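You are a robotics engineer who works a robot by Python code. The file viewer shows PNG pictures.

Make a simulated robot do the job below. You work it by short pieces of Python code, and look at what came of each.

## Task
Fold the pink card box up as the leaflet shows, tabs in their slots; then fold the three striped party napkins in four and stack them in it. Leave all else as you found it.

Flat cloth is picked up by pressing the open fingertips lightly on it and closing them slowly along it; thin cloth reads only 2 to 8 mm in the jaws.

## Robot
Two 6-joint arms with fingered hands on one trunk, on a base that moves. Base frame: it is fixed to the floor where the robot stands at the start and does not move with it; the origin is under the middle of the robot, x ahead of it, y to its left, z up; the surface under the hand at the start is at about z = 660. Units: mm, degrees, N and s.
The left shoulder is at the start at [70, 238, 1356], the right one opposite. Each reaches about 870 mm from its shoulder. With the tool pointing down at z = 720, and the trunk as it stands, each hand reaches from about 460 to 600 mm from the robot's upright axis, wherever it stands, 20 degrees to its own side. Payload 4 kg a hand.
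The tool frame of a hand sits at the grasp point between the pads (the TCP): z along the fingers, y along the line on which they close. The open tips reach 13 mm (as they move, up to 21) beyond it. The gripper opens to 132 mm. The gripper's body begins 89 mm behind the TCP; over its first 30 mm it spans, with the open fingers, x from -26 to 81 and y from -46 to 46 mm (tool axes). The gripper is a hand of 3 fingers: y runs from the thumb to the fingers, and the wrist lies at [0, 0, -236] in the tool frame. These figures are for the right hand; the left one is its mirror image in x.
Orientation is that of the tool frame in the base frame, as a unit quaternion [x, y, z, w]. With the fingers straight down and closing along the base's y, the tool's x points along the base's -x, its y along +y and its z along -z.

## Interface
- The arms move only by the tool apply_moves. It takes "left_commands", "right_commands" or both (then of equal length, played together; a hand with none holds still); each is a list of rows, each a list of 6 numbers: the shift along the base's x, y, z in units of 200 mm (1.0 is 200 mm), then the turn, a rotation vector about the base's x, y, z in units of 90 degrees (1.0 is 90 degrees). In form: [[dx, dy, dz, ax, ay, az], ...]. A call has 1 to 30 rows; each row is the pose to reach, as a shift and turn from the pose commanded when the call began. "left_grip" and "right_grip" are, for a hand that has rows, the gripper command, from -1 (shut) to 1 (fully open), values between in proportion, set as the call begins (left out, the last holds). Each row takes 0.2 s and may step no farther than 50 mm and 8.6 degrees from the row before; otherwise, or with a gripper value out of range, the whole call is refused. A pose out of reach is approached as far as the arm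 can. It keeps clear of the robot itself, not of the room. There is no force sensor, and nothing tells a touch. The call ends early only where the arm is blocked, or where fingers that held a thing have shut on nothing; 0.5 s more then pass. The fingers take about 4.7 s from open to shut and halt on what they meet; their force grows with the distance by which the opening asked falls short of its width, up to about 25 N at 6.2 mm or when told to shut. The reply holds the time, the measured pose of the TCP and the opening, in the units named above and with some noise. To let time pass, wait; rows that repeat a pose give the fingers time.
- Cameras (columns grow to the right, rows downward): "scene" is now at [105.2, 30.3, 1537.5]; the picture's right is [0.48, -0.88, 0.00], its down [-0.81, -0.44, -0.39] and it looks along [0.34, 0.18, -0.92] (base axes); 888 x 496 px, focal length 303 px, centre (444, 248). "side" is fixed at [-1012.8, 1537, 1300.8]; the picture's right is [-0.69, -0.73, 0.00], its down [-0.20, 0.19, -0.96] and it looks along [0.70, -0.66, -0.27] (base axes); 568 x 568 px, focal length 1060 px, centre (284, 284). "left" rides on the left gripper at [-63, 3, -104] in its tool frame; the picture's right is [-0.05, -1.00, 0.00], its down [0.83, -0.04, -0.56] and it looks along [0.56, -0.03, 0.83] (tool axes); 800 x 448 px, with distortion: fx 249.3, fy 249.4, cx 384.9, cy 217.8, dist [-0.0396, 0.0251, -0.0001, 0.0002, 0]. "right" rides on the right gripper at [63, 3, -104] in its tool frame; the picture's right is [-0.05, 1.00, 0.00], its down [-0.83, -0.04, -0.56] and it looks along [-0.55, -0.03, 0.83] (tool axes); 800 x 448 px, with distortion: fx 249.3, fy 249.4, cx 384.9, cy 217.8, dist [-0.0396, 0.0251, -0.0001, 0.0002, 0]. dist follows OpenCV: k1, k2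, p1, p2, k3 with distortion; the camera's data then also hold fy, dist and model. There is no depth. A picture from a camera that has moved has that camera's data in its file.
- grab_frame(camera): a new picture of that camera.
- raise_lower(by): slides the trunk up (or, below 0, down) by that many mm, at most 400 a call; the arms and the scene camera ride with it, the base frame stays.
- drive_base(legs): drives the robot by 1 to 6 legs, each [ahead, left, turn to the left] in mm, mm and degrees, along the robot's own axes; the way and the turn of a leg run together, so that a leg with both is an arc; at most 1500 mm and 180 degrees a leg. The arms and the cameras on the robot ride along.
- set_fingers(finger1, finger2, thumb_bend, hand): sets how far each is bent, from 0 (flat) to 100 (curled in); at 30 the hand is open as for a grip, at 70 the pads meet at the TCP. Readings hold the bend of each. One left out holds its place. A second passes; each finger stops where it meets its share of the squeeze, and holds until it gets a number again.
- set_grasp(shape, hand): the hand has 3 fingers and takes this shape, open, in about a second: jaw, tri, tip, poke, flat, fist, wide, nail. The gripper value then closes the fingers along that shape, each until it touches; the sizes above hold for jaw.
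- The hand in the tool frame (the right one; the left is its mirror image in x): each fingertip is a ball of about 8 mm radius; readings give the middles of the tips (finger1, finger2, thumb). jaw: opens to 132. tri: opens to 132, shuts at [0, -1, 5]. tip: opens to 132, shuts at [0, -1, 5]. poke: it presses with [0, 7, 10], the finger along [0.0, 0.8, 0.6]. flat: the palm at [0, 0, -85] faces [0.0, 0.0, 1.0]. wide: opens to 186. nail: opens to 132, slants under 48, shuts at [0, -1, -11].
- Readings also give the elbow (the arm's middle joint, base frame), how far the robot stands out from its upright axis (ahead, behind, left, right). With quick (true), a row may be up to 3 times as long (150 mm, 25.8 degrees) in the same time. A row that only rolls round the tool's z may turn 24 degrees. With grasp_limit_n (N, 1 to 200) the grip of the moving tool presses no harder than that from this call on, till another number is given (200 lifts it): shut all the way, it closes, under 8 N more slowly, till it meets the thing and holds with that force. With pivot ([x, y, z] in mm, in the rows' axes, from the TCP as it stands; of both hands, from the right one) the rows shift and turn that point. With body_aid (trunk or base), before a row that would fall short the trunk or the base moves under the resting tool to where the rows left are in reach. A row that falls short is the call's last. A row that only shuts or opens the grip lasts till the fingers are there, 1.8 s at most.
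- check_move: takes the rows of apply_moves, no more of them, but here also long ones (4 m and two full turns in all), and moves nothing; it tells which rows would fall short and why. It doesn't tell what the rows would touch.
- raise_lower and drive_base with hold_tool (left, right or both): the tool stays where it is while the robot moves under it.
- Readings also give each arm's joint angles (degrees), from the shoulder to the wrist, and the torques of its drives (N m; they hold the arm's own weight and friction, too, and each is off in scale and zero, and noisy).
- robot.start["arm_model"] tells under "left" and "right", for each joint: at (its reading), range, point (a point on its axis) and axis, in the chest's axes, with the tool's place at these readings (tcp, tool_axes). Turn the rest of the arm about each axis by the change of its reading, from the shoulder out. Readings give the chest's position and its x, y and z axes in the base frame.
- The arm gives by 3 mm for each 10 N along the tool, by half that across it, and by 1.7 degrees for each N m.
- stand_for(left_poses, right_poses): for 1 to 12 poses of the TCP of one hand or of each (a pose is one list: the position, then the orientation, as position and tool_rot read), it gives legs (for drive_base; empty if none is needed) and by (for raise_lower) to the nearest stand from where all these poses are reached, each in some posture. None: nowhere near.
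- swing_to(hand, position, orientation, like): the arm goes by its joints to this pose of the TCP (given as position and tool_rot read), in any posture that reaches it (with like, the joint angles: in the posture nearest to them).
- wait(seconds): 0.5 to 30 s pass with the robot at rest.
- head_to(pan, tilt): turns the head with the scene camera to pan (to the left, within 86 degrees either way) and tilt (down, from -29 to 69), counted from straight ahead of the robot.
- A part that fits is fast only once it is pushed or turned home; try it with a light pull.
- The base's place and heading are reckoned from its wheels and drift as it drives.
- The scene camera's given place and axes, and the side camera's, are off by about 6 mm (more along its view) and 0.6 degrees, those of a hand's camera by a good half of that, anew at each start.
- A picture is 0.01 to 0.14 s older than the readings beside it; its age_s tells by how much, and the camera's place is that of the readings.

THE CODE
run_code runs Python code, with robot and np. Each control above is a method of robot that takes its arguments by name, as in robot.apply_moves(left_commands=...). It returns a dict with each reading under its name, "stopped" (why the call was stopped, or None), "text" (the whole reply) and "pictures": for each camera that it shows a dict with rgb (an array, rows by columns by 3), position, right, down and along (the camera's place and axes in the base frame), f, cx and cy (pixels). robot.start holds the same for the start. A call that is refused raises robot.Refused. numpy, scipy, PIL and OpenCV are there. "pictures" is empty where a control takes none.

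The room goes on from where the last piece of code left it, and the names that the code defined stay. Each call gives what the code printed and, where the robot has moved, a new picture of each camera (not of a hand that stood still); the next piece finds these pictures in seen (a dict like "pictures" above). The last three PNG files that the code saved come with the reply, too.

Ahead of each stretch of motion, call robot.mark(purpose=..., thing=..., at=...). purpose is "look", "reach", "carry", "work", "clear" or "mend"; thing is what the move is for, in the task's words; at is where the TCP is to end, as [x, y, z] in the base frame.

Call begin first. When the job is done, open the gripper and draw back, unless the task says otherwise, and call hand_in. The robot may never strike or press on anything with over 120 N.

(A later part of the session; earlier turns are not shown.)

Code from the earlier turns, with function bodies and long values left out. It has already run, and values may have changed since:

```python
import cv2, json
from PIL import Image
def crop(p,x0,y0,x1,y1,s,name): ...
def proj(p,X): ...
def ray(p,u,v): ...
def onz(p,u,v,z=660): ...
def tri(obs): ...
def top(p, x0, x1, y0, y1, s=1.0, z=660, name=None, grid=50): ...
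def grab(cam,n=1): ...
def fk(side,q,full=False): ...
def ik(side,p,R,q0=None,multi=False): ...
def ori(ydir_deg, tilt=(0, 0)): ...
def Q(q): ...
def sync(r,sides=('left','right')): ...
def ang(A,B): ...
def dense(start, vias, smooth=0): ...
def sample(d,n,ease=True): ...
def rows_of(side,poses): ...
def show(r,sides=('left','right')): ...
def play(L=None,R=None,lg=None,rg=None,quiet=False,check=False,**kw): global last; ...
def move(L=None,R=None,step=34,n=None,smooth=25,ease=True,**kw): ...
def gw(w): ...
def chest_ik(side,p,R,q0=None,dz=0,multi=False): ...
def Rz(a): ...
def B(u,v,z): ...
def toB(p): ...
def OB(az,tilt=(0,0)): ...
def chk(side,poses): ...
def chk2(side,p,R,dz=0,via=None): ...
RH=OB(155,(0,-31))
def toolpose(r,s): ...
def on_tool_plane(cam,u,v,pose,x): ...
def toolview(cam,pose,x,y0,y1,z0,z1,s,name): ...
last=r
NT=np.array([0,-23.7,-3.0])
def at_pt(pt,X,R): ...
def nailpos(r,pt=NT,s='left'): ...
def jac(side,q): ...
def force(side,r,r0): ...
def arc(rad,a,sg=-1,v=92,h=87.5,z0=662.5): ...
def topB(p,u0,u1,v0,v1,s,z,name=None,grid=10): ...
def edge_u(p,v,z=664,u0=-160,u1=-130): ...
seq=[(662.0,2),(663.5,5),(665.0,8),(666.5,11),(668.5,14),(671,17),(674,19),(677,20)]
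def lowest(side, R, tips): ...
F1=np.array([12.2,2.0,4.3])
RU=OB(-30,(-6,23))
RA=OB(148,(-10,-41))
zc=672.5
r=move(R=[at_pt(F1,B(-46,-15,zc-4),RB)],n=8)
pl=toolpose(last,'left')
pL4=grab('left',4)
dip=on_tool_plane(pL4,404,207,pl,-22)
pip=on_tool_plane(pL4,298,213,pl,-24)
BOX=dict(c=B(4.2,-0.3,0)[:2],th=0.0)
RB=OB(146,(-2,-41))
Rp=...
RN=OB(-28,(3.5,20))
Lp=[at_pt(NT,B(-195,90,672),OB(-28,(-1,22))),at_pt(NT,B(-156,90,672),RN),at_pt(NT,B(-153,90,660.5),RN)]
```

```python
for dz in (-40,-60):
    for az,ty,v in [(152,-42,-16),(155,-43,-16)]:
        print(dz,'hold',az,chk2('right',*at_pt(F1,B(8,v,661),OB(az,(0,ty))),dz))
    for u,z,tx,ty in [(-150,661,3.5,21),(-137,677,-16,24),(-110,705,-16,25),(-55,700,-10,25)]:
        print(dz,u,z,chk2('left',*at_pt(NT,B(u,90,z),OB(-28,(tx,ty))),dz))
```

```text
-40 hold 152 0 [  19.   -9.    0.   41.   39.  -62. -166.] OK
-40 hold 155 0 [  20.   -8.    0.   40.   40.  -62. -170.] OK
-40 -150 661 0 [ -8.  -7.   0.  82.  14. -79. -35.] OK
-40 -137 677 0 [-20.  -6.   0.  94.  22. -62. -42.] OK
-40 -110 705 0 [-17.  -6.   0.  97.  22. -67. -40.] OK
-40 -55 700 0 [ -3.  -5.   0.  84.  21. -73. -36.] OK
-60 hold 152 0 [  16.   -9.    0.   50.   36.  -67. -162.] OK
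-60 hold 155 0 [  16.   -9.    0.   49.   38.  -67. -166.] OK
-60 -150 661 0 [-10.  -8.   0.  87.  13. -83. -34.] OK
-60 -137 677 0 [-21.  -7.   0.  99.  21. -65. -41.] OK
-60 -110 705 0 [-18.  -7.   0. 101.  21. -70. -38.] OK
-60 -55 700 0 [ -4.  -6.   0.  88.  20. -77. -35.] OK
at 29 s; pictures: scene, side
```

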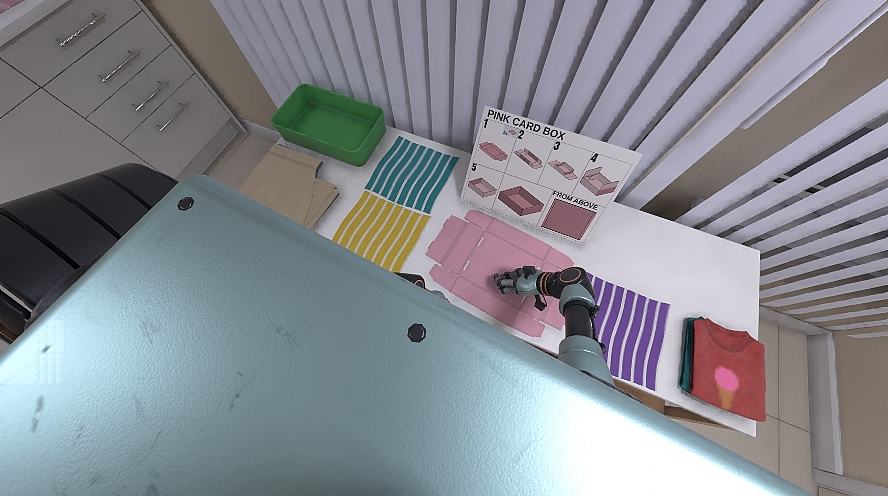

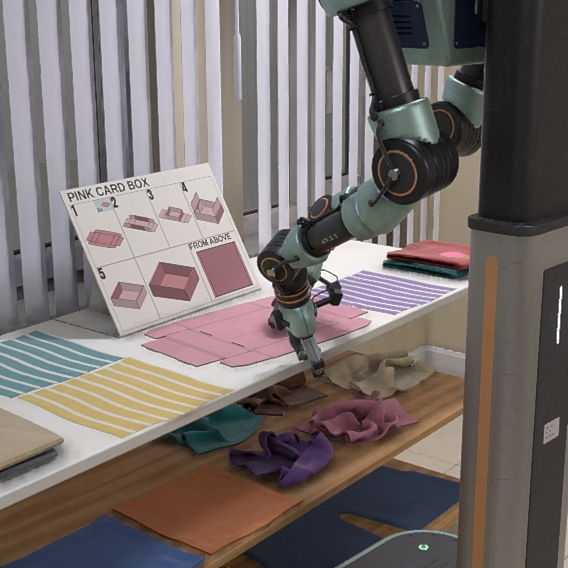

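```python
RB=OB(153,(0,-42.5)); RB0=OB(148,(-2,-42.5))
RN=OB(-28,(3.5,20))
Rp=[at_pt(F1,B(-42,-15,680),OB(153,(0,-41))),at_pt(F1,B(8,-16,684),RB0)]
Lp=[at_pt(NT,B(-195,90,674),OB(-28,(-1,22))),at_pt(NT,B(-155,90,674),RN)]
robot.mark(purpose="reach",thing="pink card box, near long wall",at=list(at_pt(NT,B(-152,90,660.5),RN)[0]))
r=move(L=Lp,R=Rp,n=6,smooth=8)
r=robot.raise_lower(by=-50,hold_tool='both'); last=r; show(r); sync(r)
r=move(L=[at_pt(NT,B(-152,90,660.5),RN)],R=[at_pt(F1,B(8,-16,661.5),RB)],n=5)
print('nail',nailpos(r),'f1',nailpos(r,F1,'right'))
pL4=grab('left',4); print([float(edge_u(pL4,v)) for v in (0,30,60,75)])
```

```text
left [291.6, 303.8, 674.9] err [ 0.1 -0.4  1.2] 0.3deg w 20.2 q [-7.8, -7.6, 0.0, 77.1, 12.5, -74.4, -35.4] tq [4.78, -2.87, 0.49, 3.67, 0.27, -0.07, -0.06] tips [[-12.2, -21.8, -44.4], [12.4, -22.0, -43.9], [0.1, -28.4, -11.8]]
right [441.7, 211.4, 693.1] err [ 0.1 -2.3 -0.6] 0.3deg w 0.0 q [20.8, -7.8, 0.0, 34.6, 43.1, -57.3, -167.6] tq [8.77, -3.25, -0.13, 4.99, 0.43, -0.23, -0.01] tips [[11.5, 1.6, 4.4], [-12.8, 1.8, 4.6], [0.0, -6.9, 2.9]]
chest [-24.1, 185.5, 1355.2] t 30.3
left [291.0, 303.6, 674.3] err [-0.5 -0.6  0.6] 0.3deg w 20.2 q [-11.2, -9.0, 0.0, 89.1, 10.7, -83.1, -34.0] tq [5.38, -2.01, 0.5, 3.51, 0.31, -0.09, -0.05] tips [[-12.2, -21.8, -44.4], [12.4, -22.0, -43.9], [0.1, -28.4, -11.8]]
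right [440.9, 211.9, 693.5] err [-0.7 -1.8 -0.2] 0.3deg w 0.0 q [12.5, -9.0, 0.0, 56.6, 36.7, -68.0, -157.5] tq [8.84, -2.91, -0.04, 5.42, 0.67, -0.03, -0.05] tips [[11.5, 1.6, 4.4], [-12.8, 1.8, 4.6], [0.9, -5.8, 3.4]]
chest [-24.4, 185.6, 1307.8] t 31.6
left [293.3, 304.2, 662.0] err [-1.2  0.   1.8] 0.2deg w 19.4 q [-9.8, -8.2, 0.0, 85.7, 12.0, -81.0, -34.3] tq [4.81, -1.91, 0.43, 3.51, 0.1, 0.27, -0.13] tips [[-12.2, -21.8, -44.4], [12.4, -22.0, -43.9], [0.1, -28.4, -11.8]]
right [443.7, 213.5, 681.7] err [ 2.7 -0.8 10.3] 0.1deg w 0.0 q [17.0, -8.7, 0.0, 48.4, 37.5, -66.6, -163.6] tq [2.74, 0.46, 0.04, 0.06, -2.56, 1.49, -0.17] tips [[12.0, 4.4, 3.7], [-12.0, 3.6, 4.7], [0.9, -5.8, 3.4]]
chest [-28.2, 184.8, 1305.8] t 33.1
nail [-153.2   90.   662.2] f1 [ 10.7 -16.8 671.8]
[-145.0, -145.0, -145.0, -145.1]
at 33 s; pictures: scene, right, left, side
```

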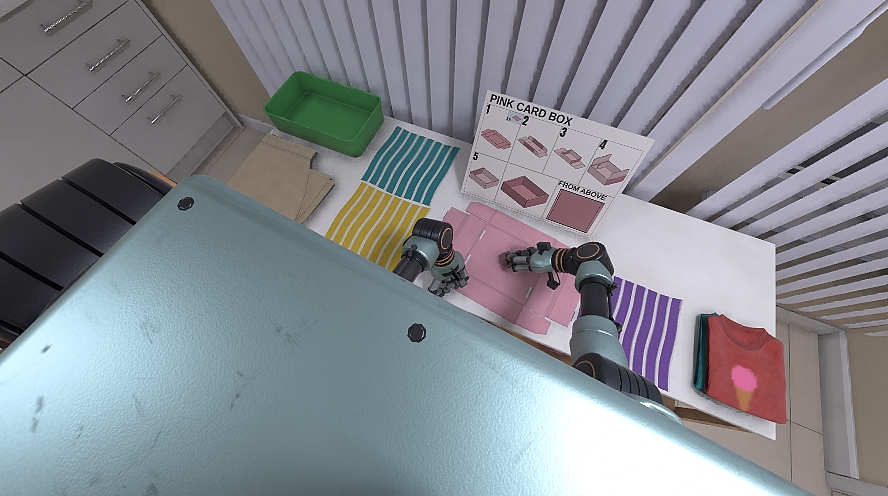

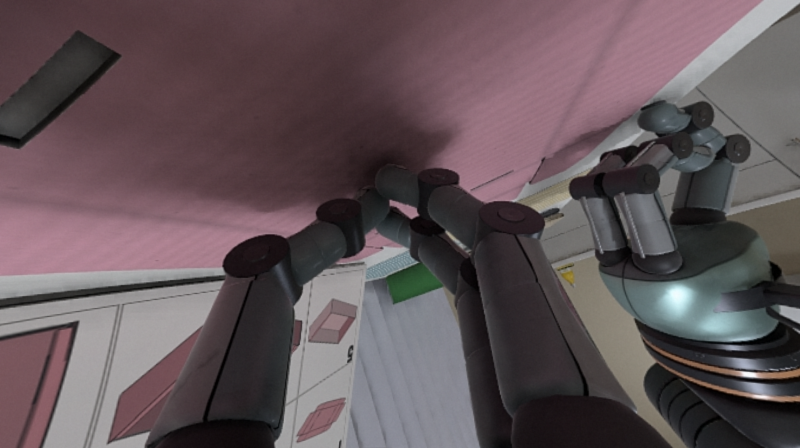

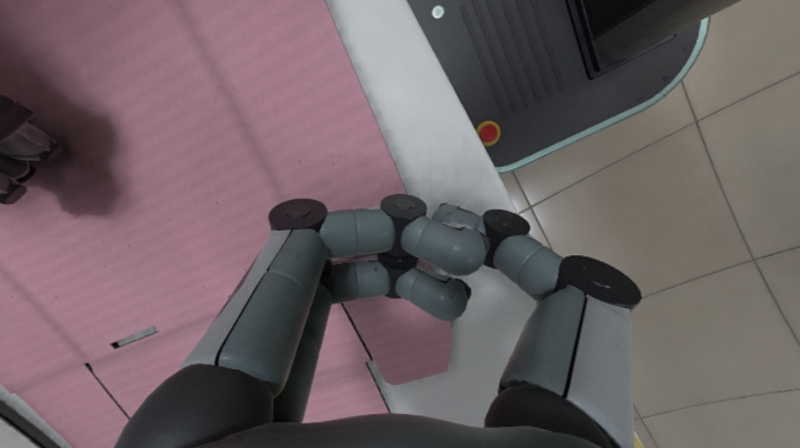

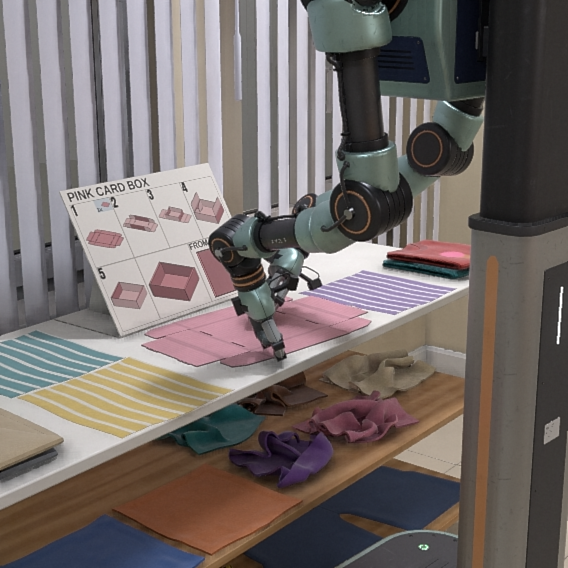

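```python
def ON(pt): return OB(-28,(3.5-pt,20+pt*0.17))
Ls=[at_pt(NT,B(u,90,660),RN) for u in (-148,-144,-141,-139.3)]
for z,pt in seq:
    dz=max(0,z-662.5); u=-87.5-np.sqrt(51.8**2-dz**2)
    Ls.append(at_pt(NT,B(u,90,z),ON(pt)))
robot.mark(purpose="work",thing="pink card box, near long wall",at=list(at_pt(NT,arc(50,62,v=90),ON(20))[0]))
r=play(L=Ls); print('nail',nailpos(r))
if r['left_fingertips'][2][1]<-30.5:
    Ls=[at_pt(NT,arc(rad,a,v=90),ON(20)) for rad,a in [(51.5,21),(51.5,27),(51.5,34),(51,41),(51,48),(50.5,55),(50,62)]]
    r=play(L=Ls); print('nail',nailpos(r))
p=grab('side',4); crop(p,135,265,385,380,6,'c.png')
crop(grab('right',4),480,40,800,280,4,'a.png')
```

```text
left [306.7, 306.1, 684.0] err [-2.   0.4 -0.5] 0.2deg w 22.4 q [-21.5, -6.8, 0.0, 97.0, 21.1, -62.7, -41.8] tq [4.92, -1.83, 0.45, 5.23, 0.57, 0.75, -0.02] tips [[-12.2, -21.8, -44.4], [12.4, -22.0, -43.9], [0.1, -32.9, -9.9]]
chest [-28.1, 185.2, 1305.5] t 35.7
nail [-139.3   90.4  676.5]
left [331.0, 307.4, 714.0] err [-4.   1.7 -0.2] 0.4deg w 23.5 q [-18.7, -7.4, 0.0, 100.7, 19.2, -68.8, -38.9] tq [7.14, -4.42, 0.49, 5.38, 0.88, 1.14, -0.12] tips [[-12.2, -21.8, -44.4], [12.4, -22.0, -43.9], [1.1, -35.3, -9.4]]
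chest [-28.2, 185.9, 1305.6] t 37.6
nail [-115.    91.6  706.6]
at 38 s; pictures: scene, left, side, c.png, a.png
```

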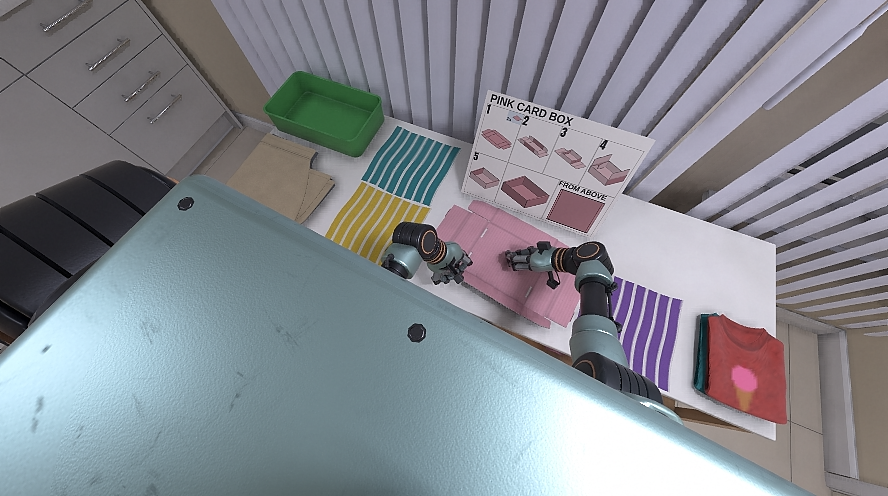

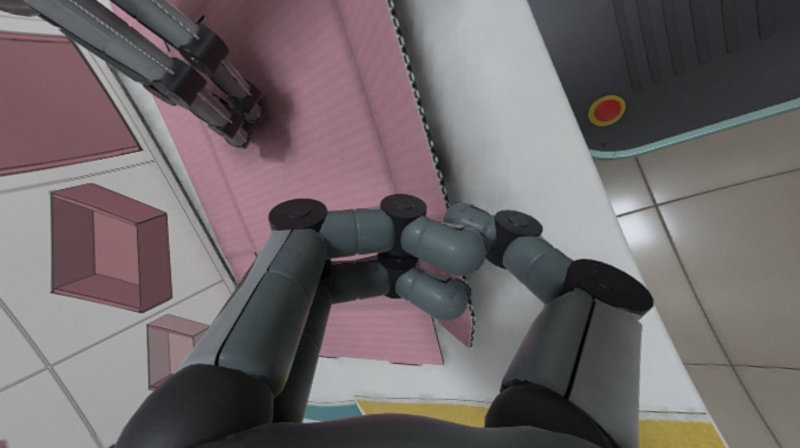

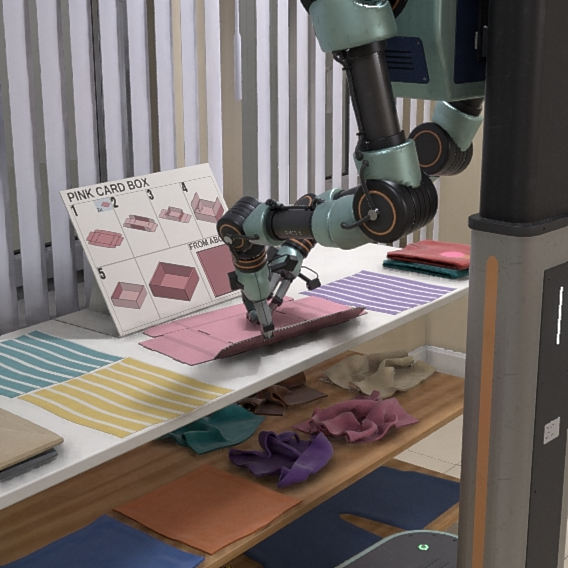

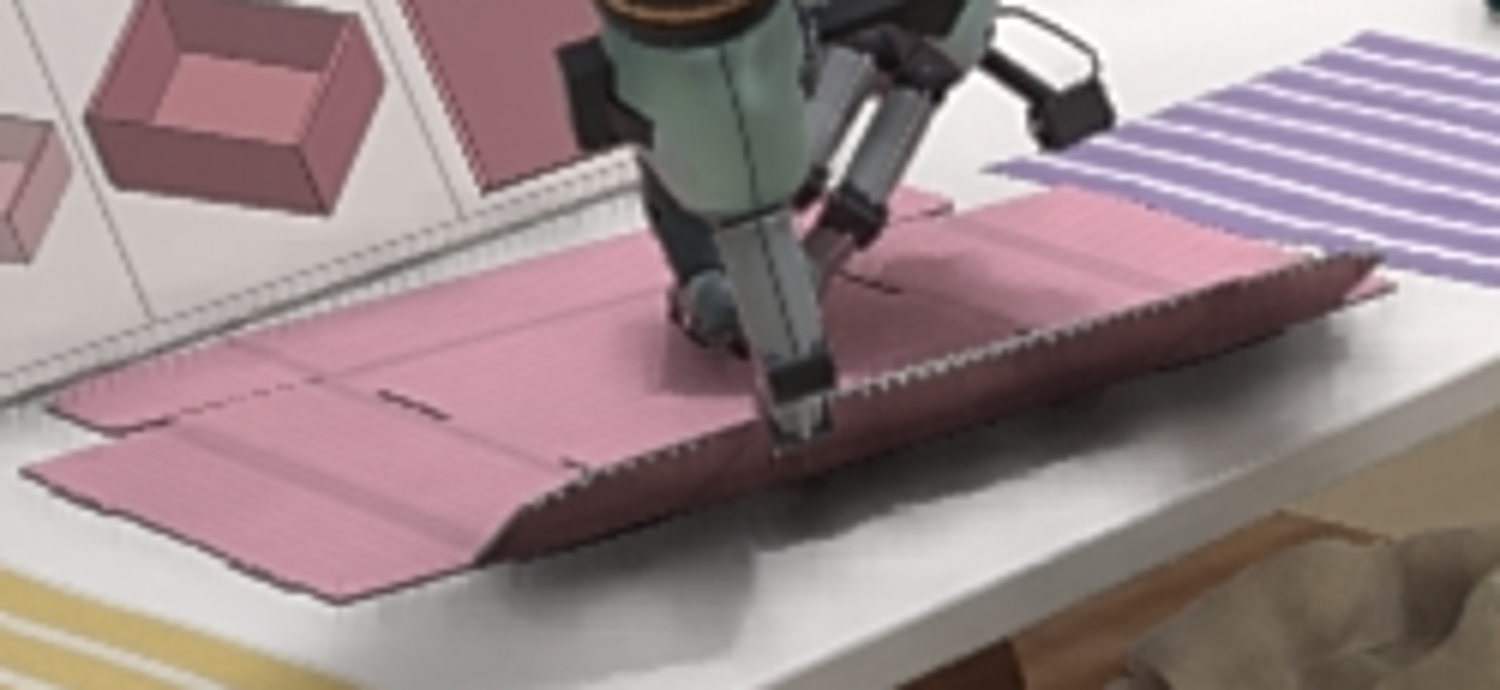

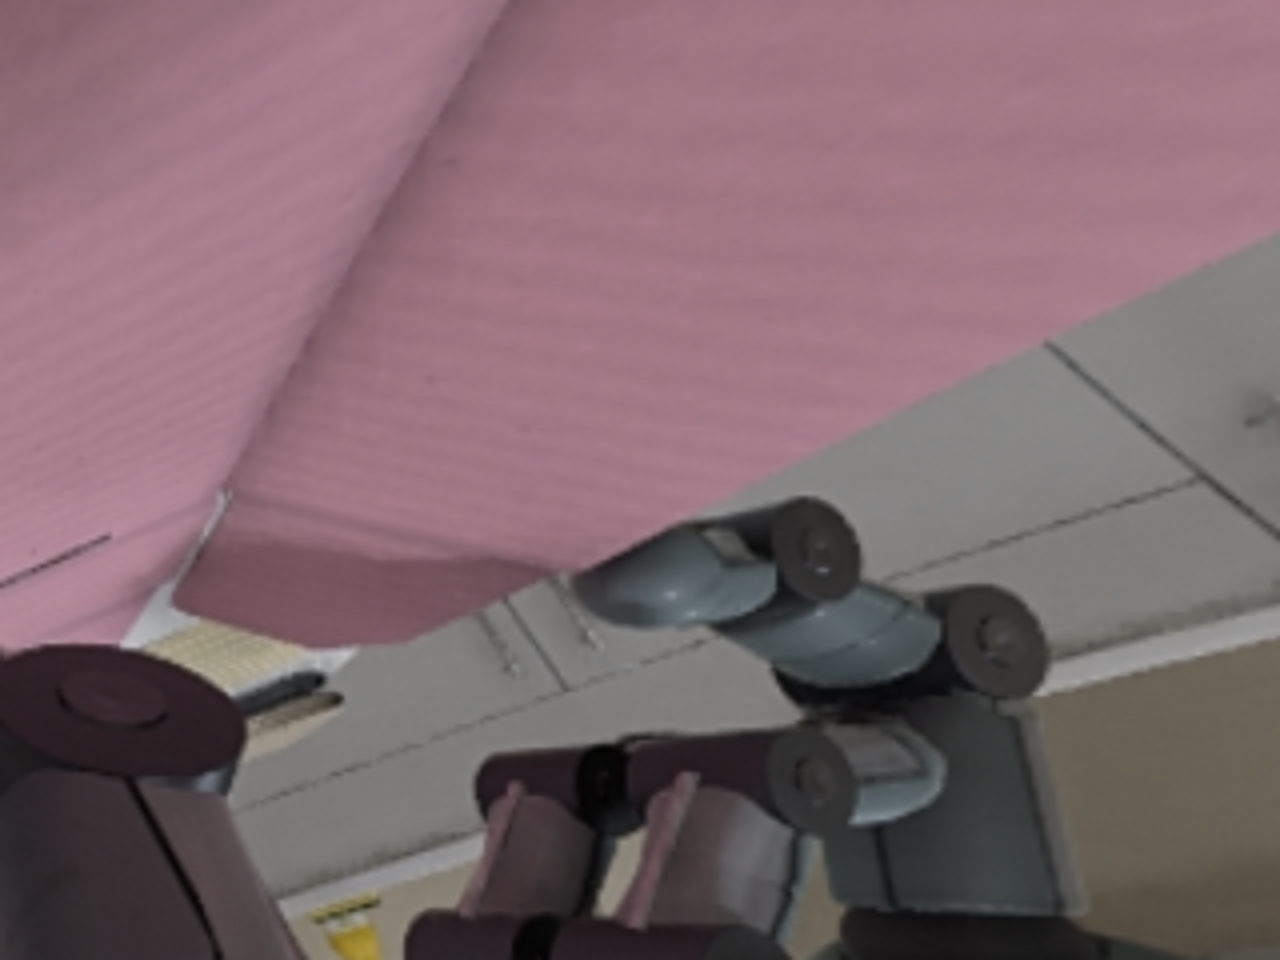

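```python
Ls=[at_pt(NT,arc(rad,a,v=88,h=84,z0=662),ON(pt)) for rad,a,pt in [(52,60,20),(52,66,20),(51.5,73,19),(50,81,18),(48,89,17),(46.5,97,16),(46,105,15),(46,112,14),(46,119,13)]]
Rr=[at_pt(F1,B(8,-16,z),RB) for z in [659,657.5]+[657.5]*7]
print(chk('left',Ls))
robot.mark(purpose="work",thing="pink card box, near long wall",at=list(Ls[-1][0]))
r=play(L=Ls,R=Rr); print('nail',nailpos(r))
p=grab('side',4); crop(p,135,265,385,380,6,'c.png')
```

```text
every row is in reach
left [383.1, 303.1, 709.6] err [-1.7 -0.   2.6] 0.2deg w 20.5 q [-5.1, -7.9, 0.0, 89.1, 15.5, -76.3, -34.7] tq [8.78, -1.94, 0.46, 4.29, 0.14, 0.59, -0.07] tips [[-12.2, -21.8, -44.4], [12.4, -22.0, -43.9], [0.5, -31.6, -12.1]]
right [446.0, 215.3, 681.5] err [ 5.   1.  14.1] 0.4deg w 0.0 q [17.4, -8.7, 0.0, 47.5, 38.1, -66.0, -164.0] tq [-1.35, 3.09, 0.05, -2.85, -3.78, 1.18, -0.17] tips [[11.6, 3.2, 2.1], [-12.0, 3.6, 4.7], [0.9, -5.8, 3.4]]
chest [-28.4, 185.1, 1305.6] t 39.7
nail [-63.4  87.9 704.7]
at 40 s; pictures: scene, left, side, c.png
```

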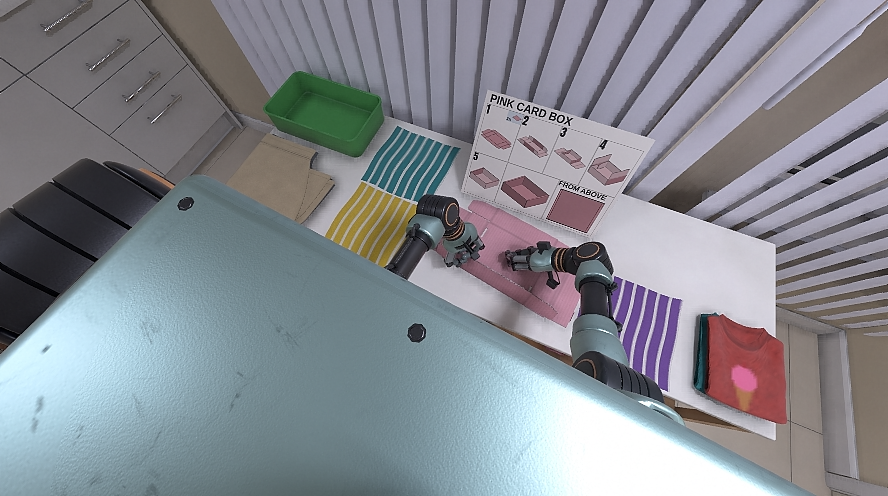

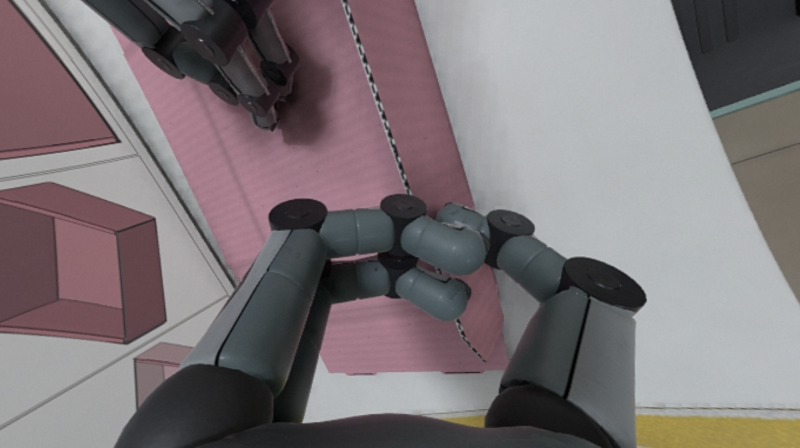

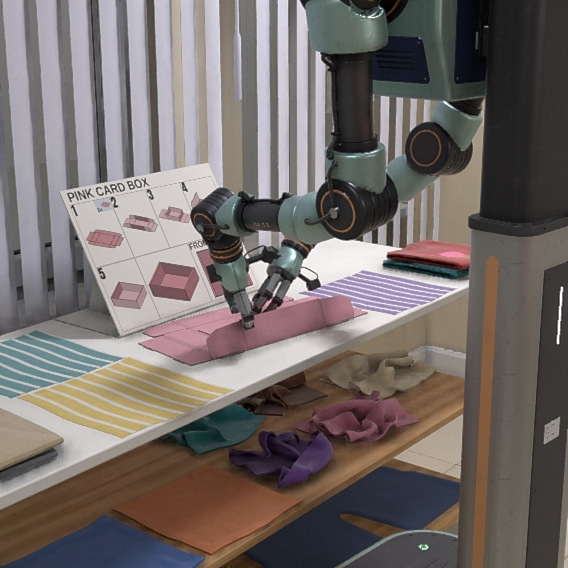

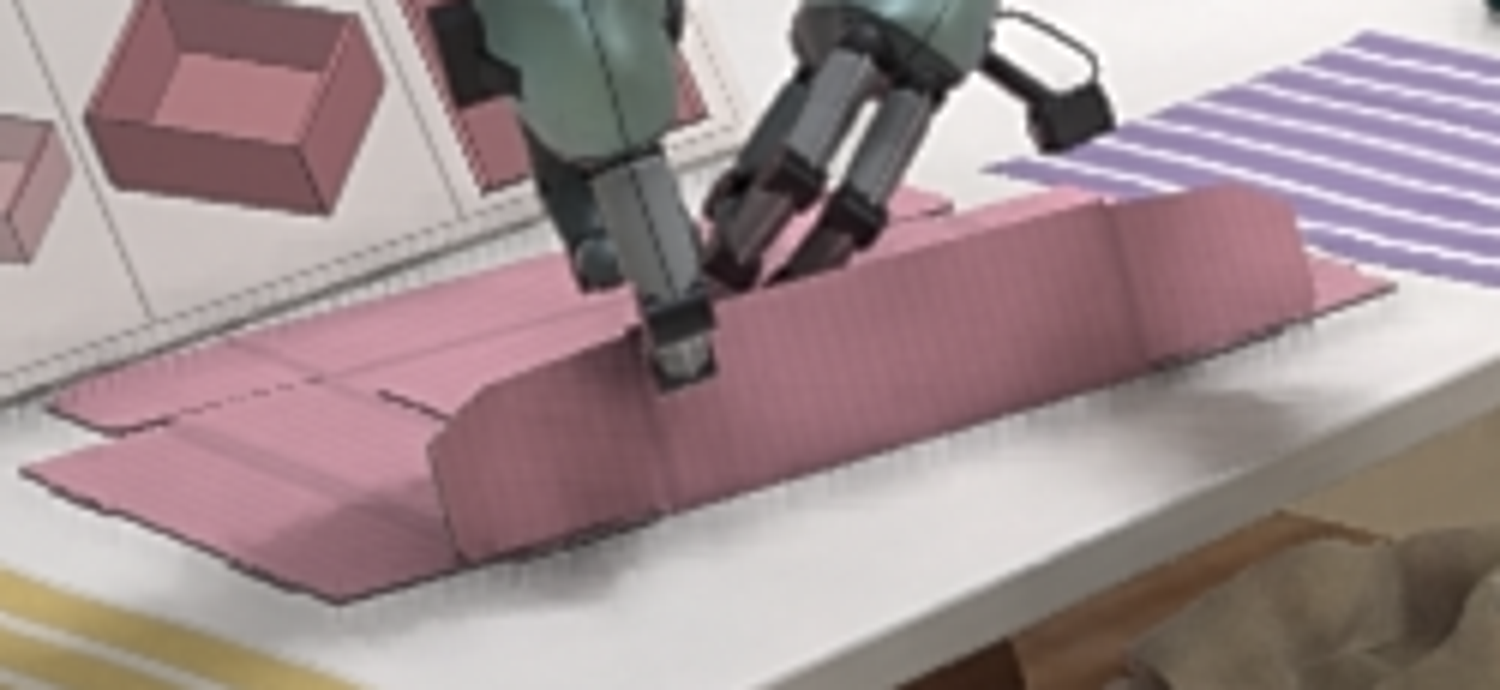

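```python
A_,B_,H_=87.5,102.5,58.
ZC=662.5
def model(nw=0,fw=0,ears=(0,0,0,0),ends=(0,0),inn=(0,0),z0=ZC):
    # ears: near-left, near-right, far-left, far-right ; ends/inn: left,right
    polys=[[(-A_,-B_,0),(A_,-B_,0),(A_,B_,0),(-A_,B_,0)]]
    for k,(su,a) in enumerate(((-1,nw),(1,fw))):
        a=np.radians(a); d=np.array([su*np.cos(a),0,np.sin(a)]); n=np.array([-su*np.sin(a),0,np.cos(a)])
        o=np.array([su*A_,0,0]); V=np.array([0,1.,0])
        polys.append([o-101*V,o+101*V,o+101*V+H_*d,o-101*V+H_*d])
        for j,sv in enumerate((1,-1)):
            e=np.radians(ears[2*k+j]); w=sv*V*np.cos(e)+n*np.sin(e); c=o+sv*101*V
            polys.append([c+2.5*d,c+2.5*d+81*w,c+38*d+81*w,c+53*d+57*w,c+56*d])
    for j,sv in enumerate((1,-1)):
        a=np.radians(ends[j]); U=np.array([1.,0,0]); o=np.array([0,sv*B_,0])
        dd=lambda t: np.array([0,sv*np.cos(t),np.sin(t)])
        p1=o+60*dd(a); p2=p1+7.5*dd(a+np.radians(inn[j])/2); p3=p2+55*dd(a+np.radians(inn[j]))
        polys+= [[o-87.5*U,o+87.5*U,p1+87.5*U,p1-87.5*U],[p2-84*U,p2+84*U,p3+81*U,p3-81*U]]
    return [np.array([B(x[0],x[1],x[2]+z0) for x in pl]) for pl in polys]
def overlay(p,polys,box=None,s=3,name='a.png',col=(0,255,0)):
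    H,W=p['rgb'].shape[:2]; x0,y0,x1,y1=box or (0,0,W,H)
    im=np.array(Image.fromarray(p['rgb'][y0:y1,x0:x1]).resize((int((x1-x0)*s),int((y1-y0)*s)),Image.BICUBIC))
    off=0.5 if 'dist' in p else 0.0
    for pl in polys:
        for a,b in zip(pl,np.roll(pl,-1,0)):
            uv=proj(p,a+np.linspace(0,1,20)[:,None]*(b-a)); ok=(np.abs(uv)<2000).all(1)
            d=(a+np.linspace(0,1,20)[:,None]*(b-a)-p['position']); ok&=(d@p['along'])/np.linalg.norm(d,axis=1)>0.3
            q=((uv+off-[x0,y0])*s)
            for i in range(19):
                if ok[i] and ok[i+1]: cv2.line(im,tuple(q[i].round().astype(int).tolist()),tuple(q[i+1].round().astype(int).tolist()),col,1,cv2.LINE_AA)
    Image.fromarray(im).save(name)
def wall_angle(p,u,v,su=-1,h=87.5):
    # pixel on the wall's top edge -> fold angle
    o=toB(p['position']); d=Rz(-BOX['th'])@ray(p,u,v); o2=np.array([o[0]-su*h,o[2]-ZC]); d2=np.array([d[0],d[2]])
    a,b,c=d2@d2,2*o2@d2,o2@o2-H_**2; out=[]
    for t in np.roots([a,b,c]):
        if np.isreal(t) and t.real>0: x=o2+t.real*d2; out.append((round(float(np.degrees(np.arctan2(x[1],su*x[0]))),1),round(float(o[1]+t.real*d[1]))))
    return out
pL5=grab('left',3)
for uv in [(407,0),(440,105),(470,195)]: print('crease',toB(onz(pL5,*uv,661.5)).round(1))
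print([wall_angle(pL5,*uv,h=85) for uv in [(346,2),(378,100),(408,190)]])
Ls=[at_pt(NT,arc(rad,a,v=88,h=84,z0=662),ON(13)) for rad,a in [(46,112),(46,101),(47,89),(49,77),(52,66),(56,58)]]
robot.mark(purpose="clear",thing="pink card box, near long wall",at=list(Ls[-1][0]))
r=play(L=Ls); print('nail',nailpos(r))
p=grab('side',4); crop(p,135,265,385,380,6,'c.png')
```

```text
crease [-80.2 -21.4 661.5]
crease [-79.2  36.6 661.5]
crease [-79.2  92.8 661.5]
[[(-142.1, -61), (114.3, -5)], [(-145.6, 9), (116.2, 33)], [(-148.8, 80), (118.0, 72)]]
left [333.4, 303.4, 713.8] err [ 0.6  0.3 -0.5] 0.1deg w 20.2 q [-14.1, -8.7, 0.0, 98.2, 15.0, -76.8, -36.1] tq [5.36, -1.96, 0.41, 3.94, 0.36, 0.17, -0.01] tips [[-12.2, -21.8, -44.4], [12.4, -22.0, -43.9], [0.1, -29.3, -11.7]]
chest [-28.3, 185.2, 1305.6] t 42.0
nail [-113.1   88.3  708.9]
at 42 s; pictures: scene, left, side, c.png
```

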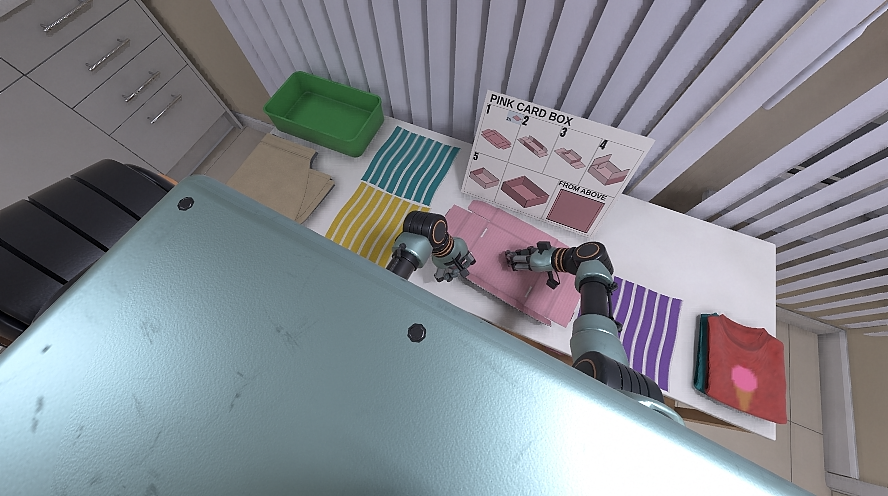

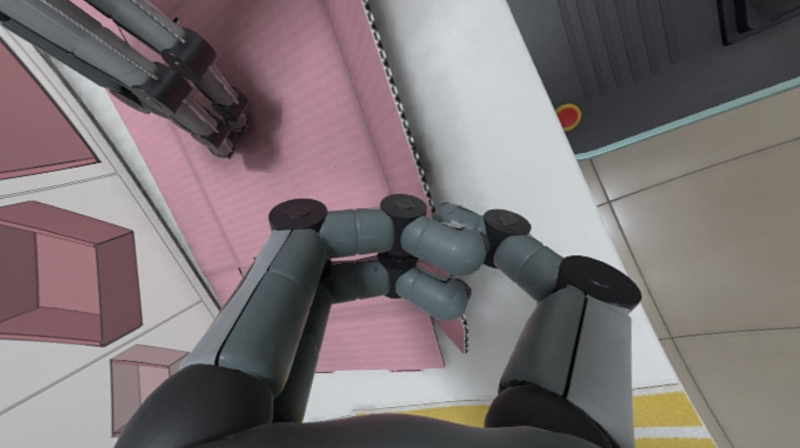

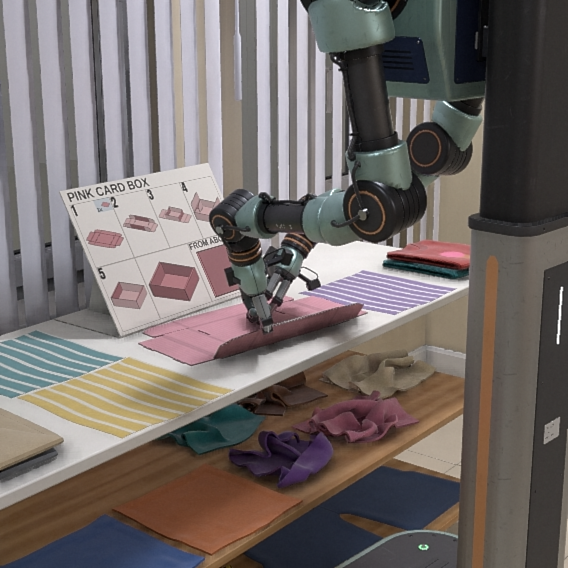

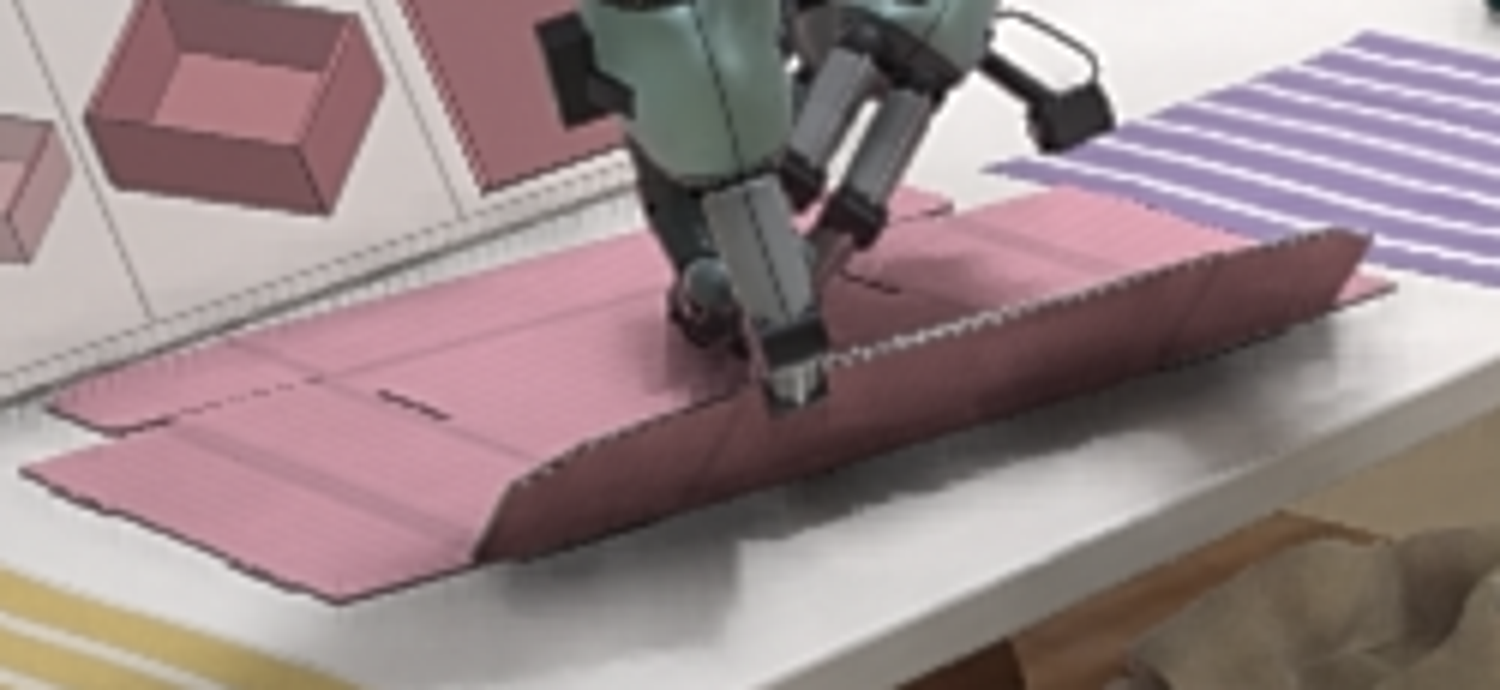

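```python
pL5=grab('left',3)
print([wall_angle(pL5,*uv,h=81) for uv in [(366,2),(398,100),(428,192)]])
Ls=[at_pt(NT,arc(rad,a,v=88,h=84,z0=662),ON(15)) for rad,a in [(55.5,51),(55,44),(55,37),(55,31)]]
robot.mark(purpose="clear",thing="pink card box, near long wall",at=list(Ls[-1][0]))
r=play(L=Ls); print('nail',nailpos(r))
p=grab('side',4); crop(p,135,265,385,380,6,'c.png')
crop(grab('right',4),480,40,800,280,4,'a.png')
```

```text
[[(-72.8, -67), (52.6, -7)], [(-75.5, 9), (54.0, 35)], [(-78.1, 91), (55.4, 77)]]
left [316.0, 303.6, 695.4] err [ 0.8  0.3 -0.5] 0.4deg w 20.2 q [-17.8, -8.2, 0.0, 97.5, 16.8, -70.6, -38.3] tq [2.92, -2.69, 0.41, 3.7, 0.25, 0.09, -0.07] tips [[-12.2, -21.8, -44.4], [12.4, -22.0, -43.9], [0.1, -29.3, -11.7]]
chest [-28.3, 185.2, 1305.6] t 43.2
nail [-130.4   88.3  689.7]
at 43 s; pictures: scene, left, side, c.png, a.png
```

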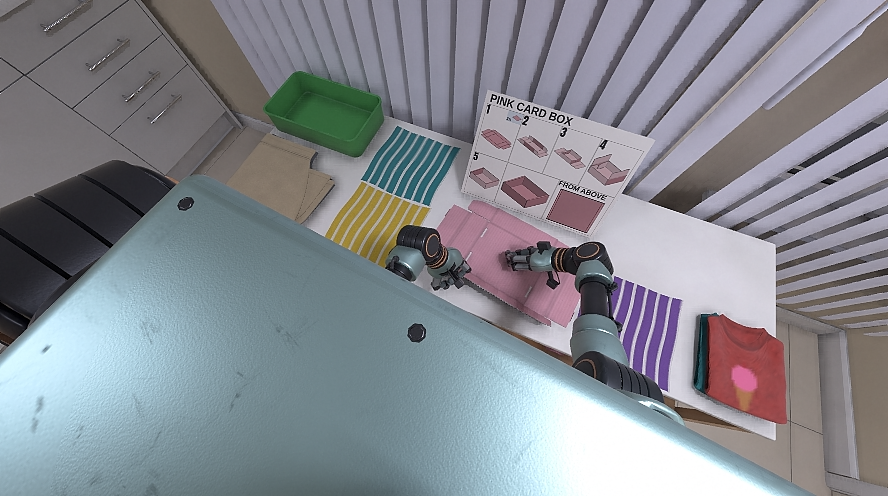

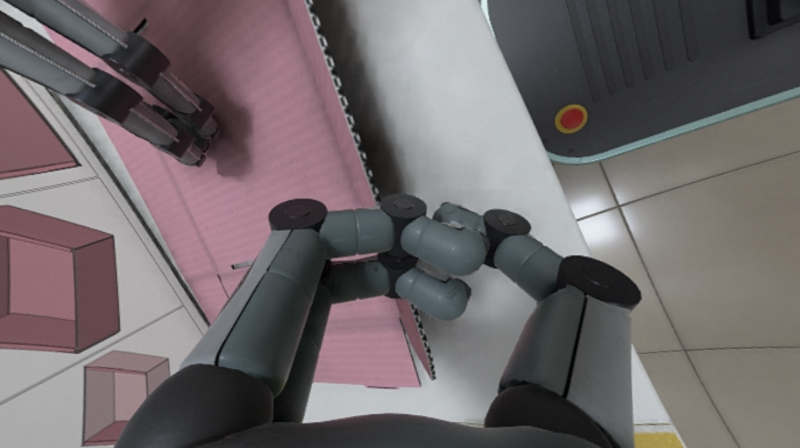

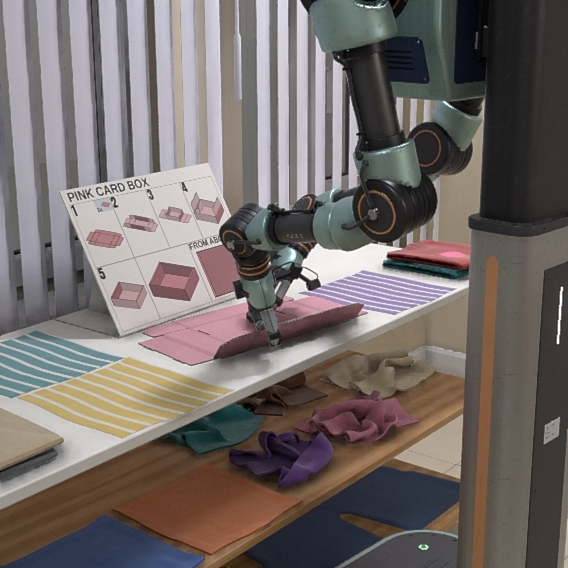

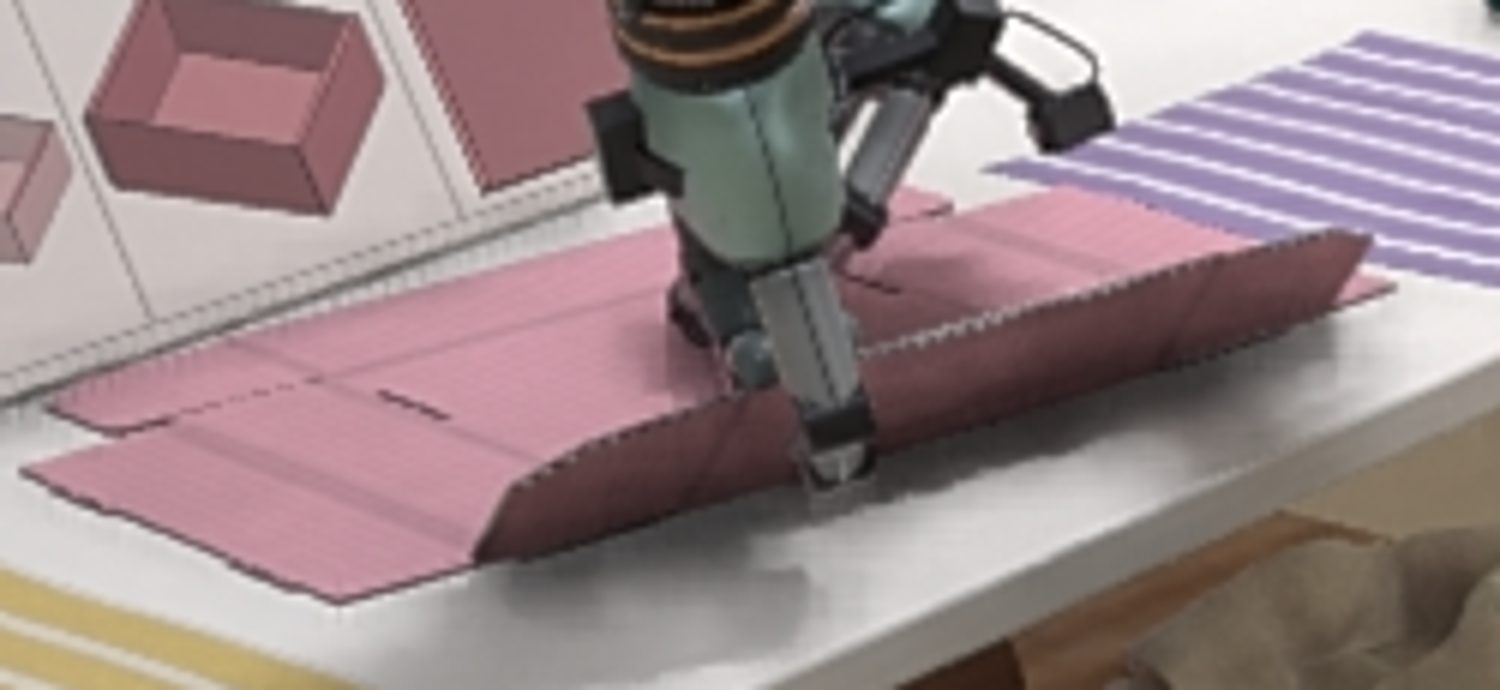

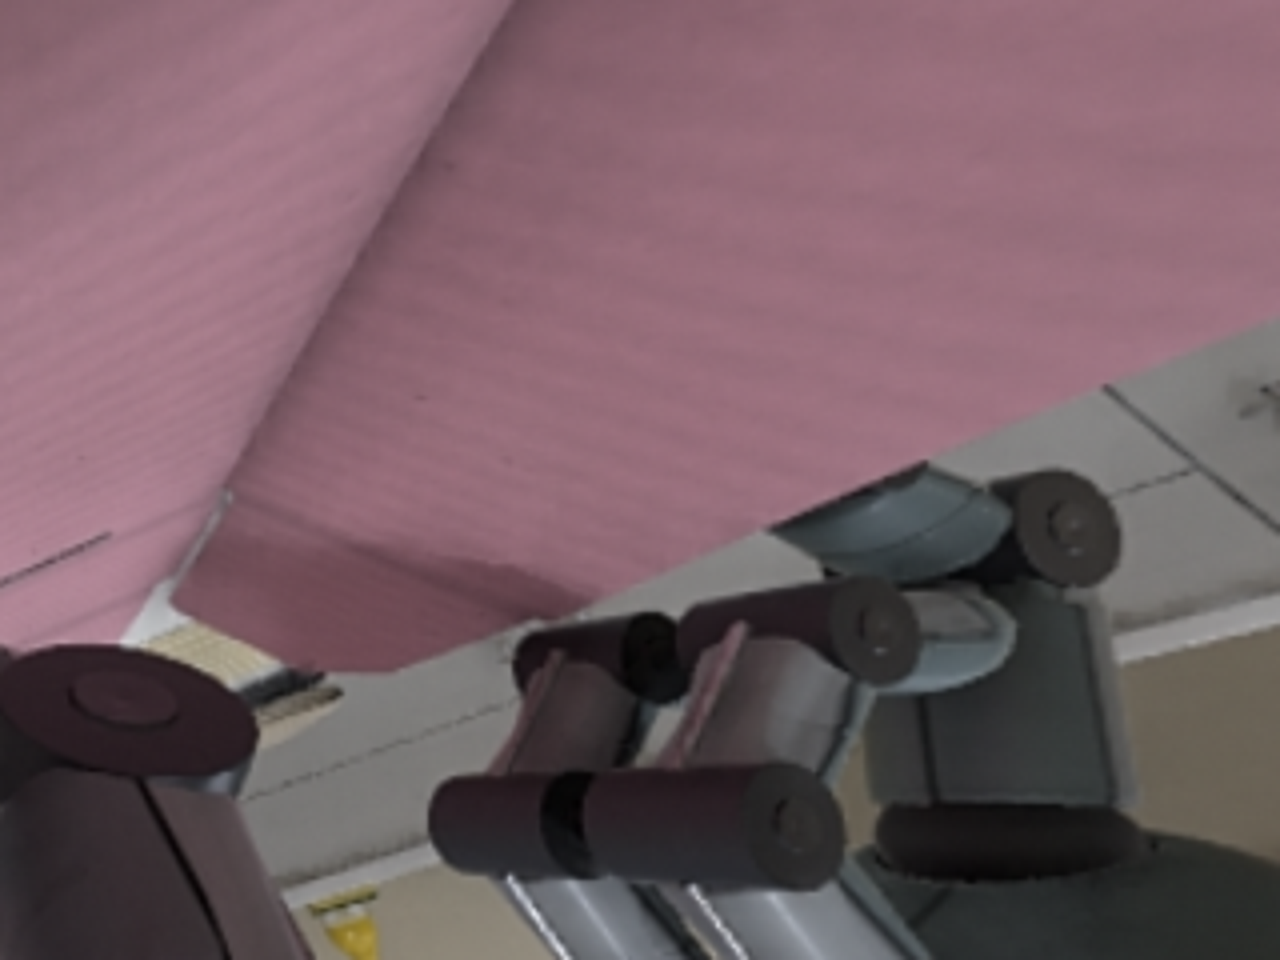

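```python
pS=grab('scene',6); pL5=grab('left',4); pR5=grab('right',4)
topB(pS,-160,200,-270,270,2.8,664,'a.png',20)
overlay(pL5,model(nw=55),None,2,'b.png'); overlay(pR5,model(nw=55),None,2,'c.png')
print(toB(pR5['position']))
```

```text
[ -10.50946941 -120.89818013  719.4       ]
at 43 s; pictures: a.png, b.png, c.png
```

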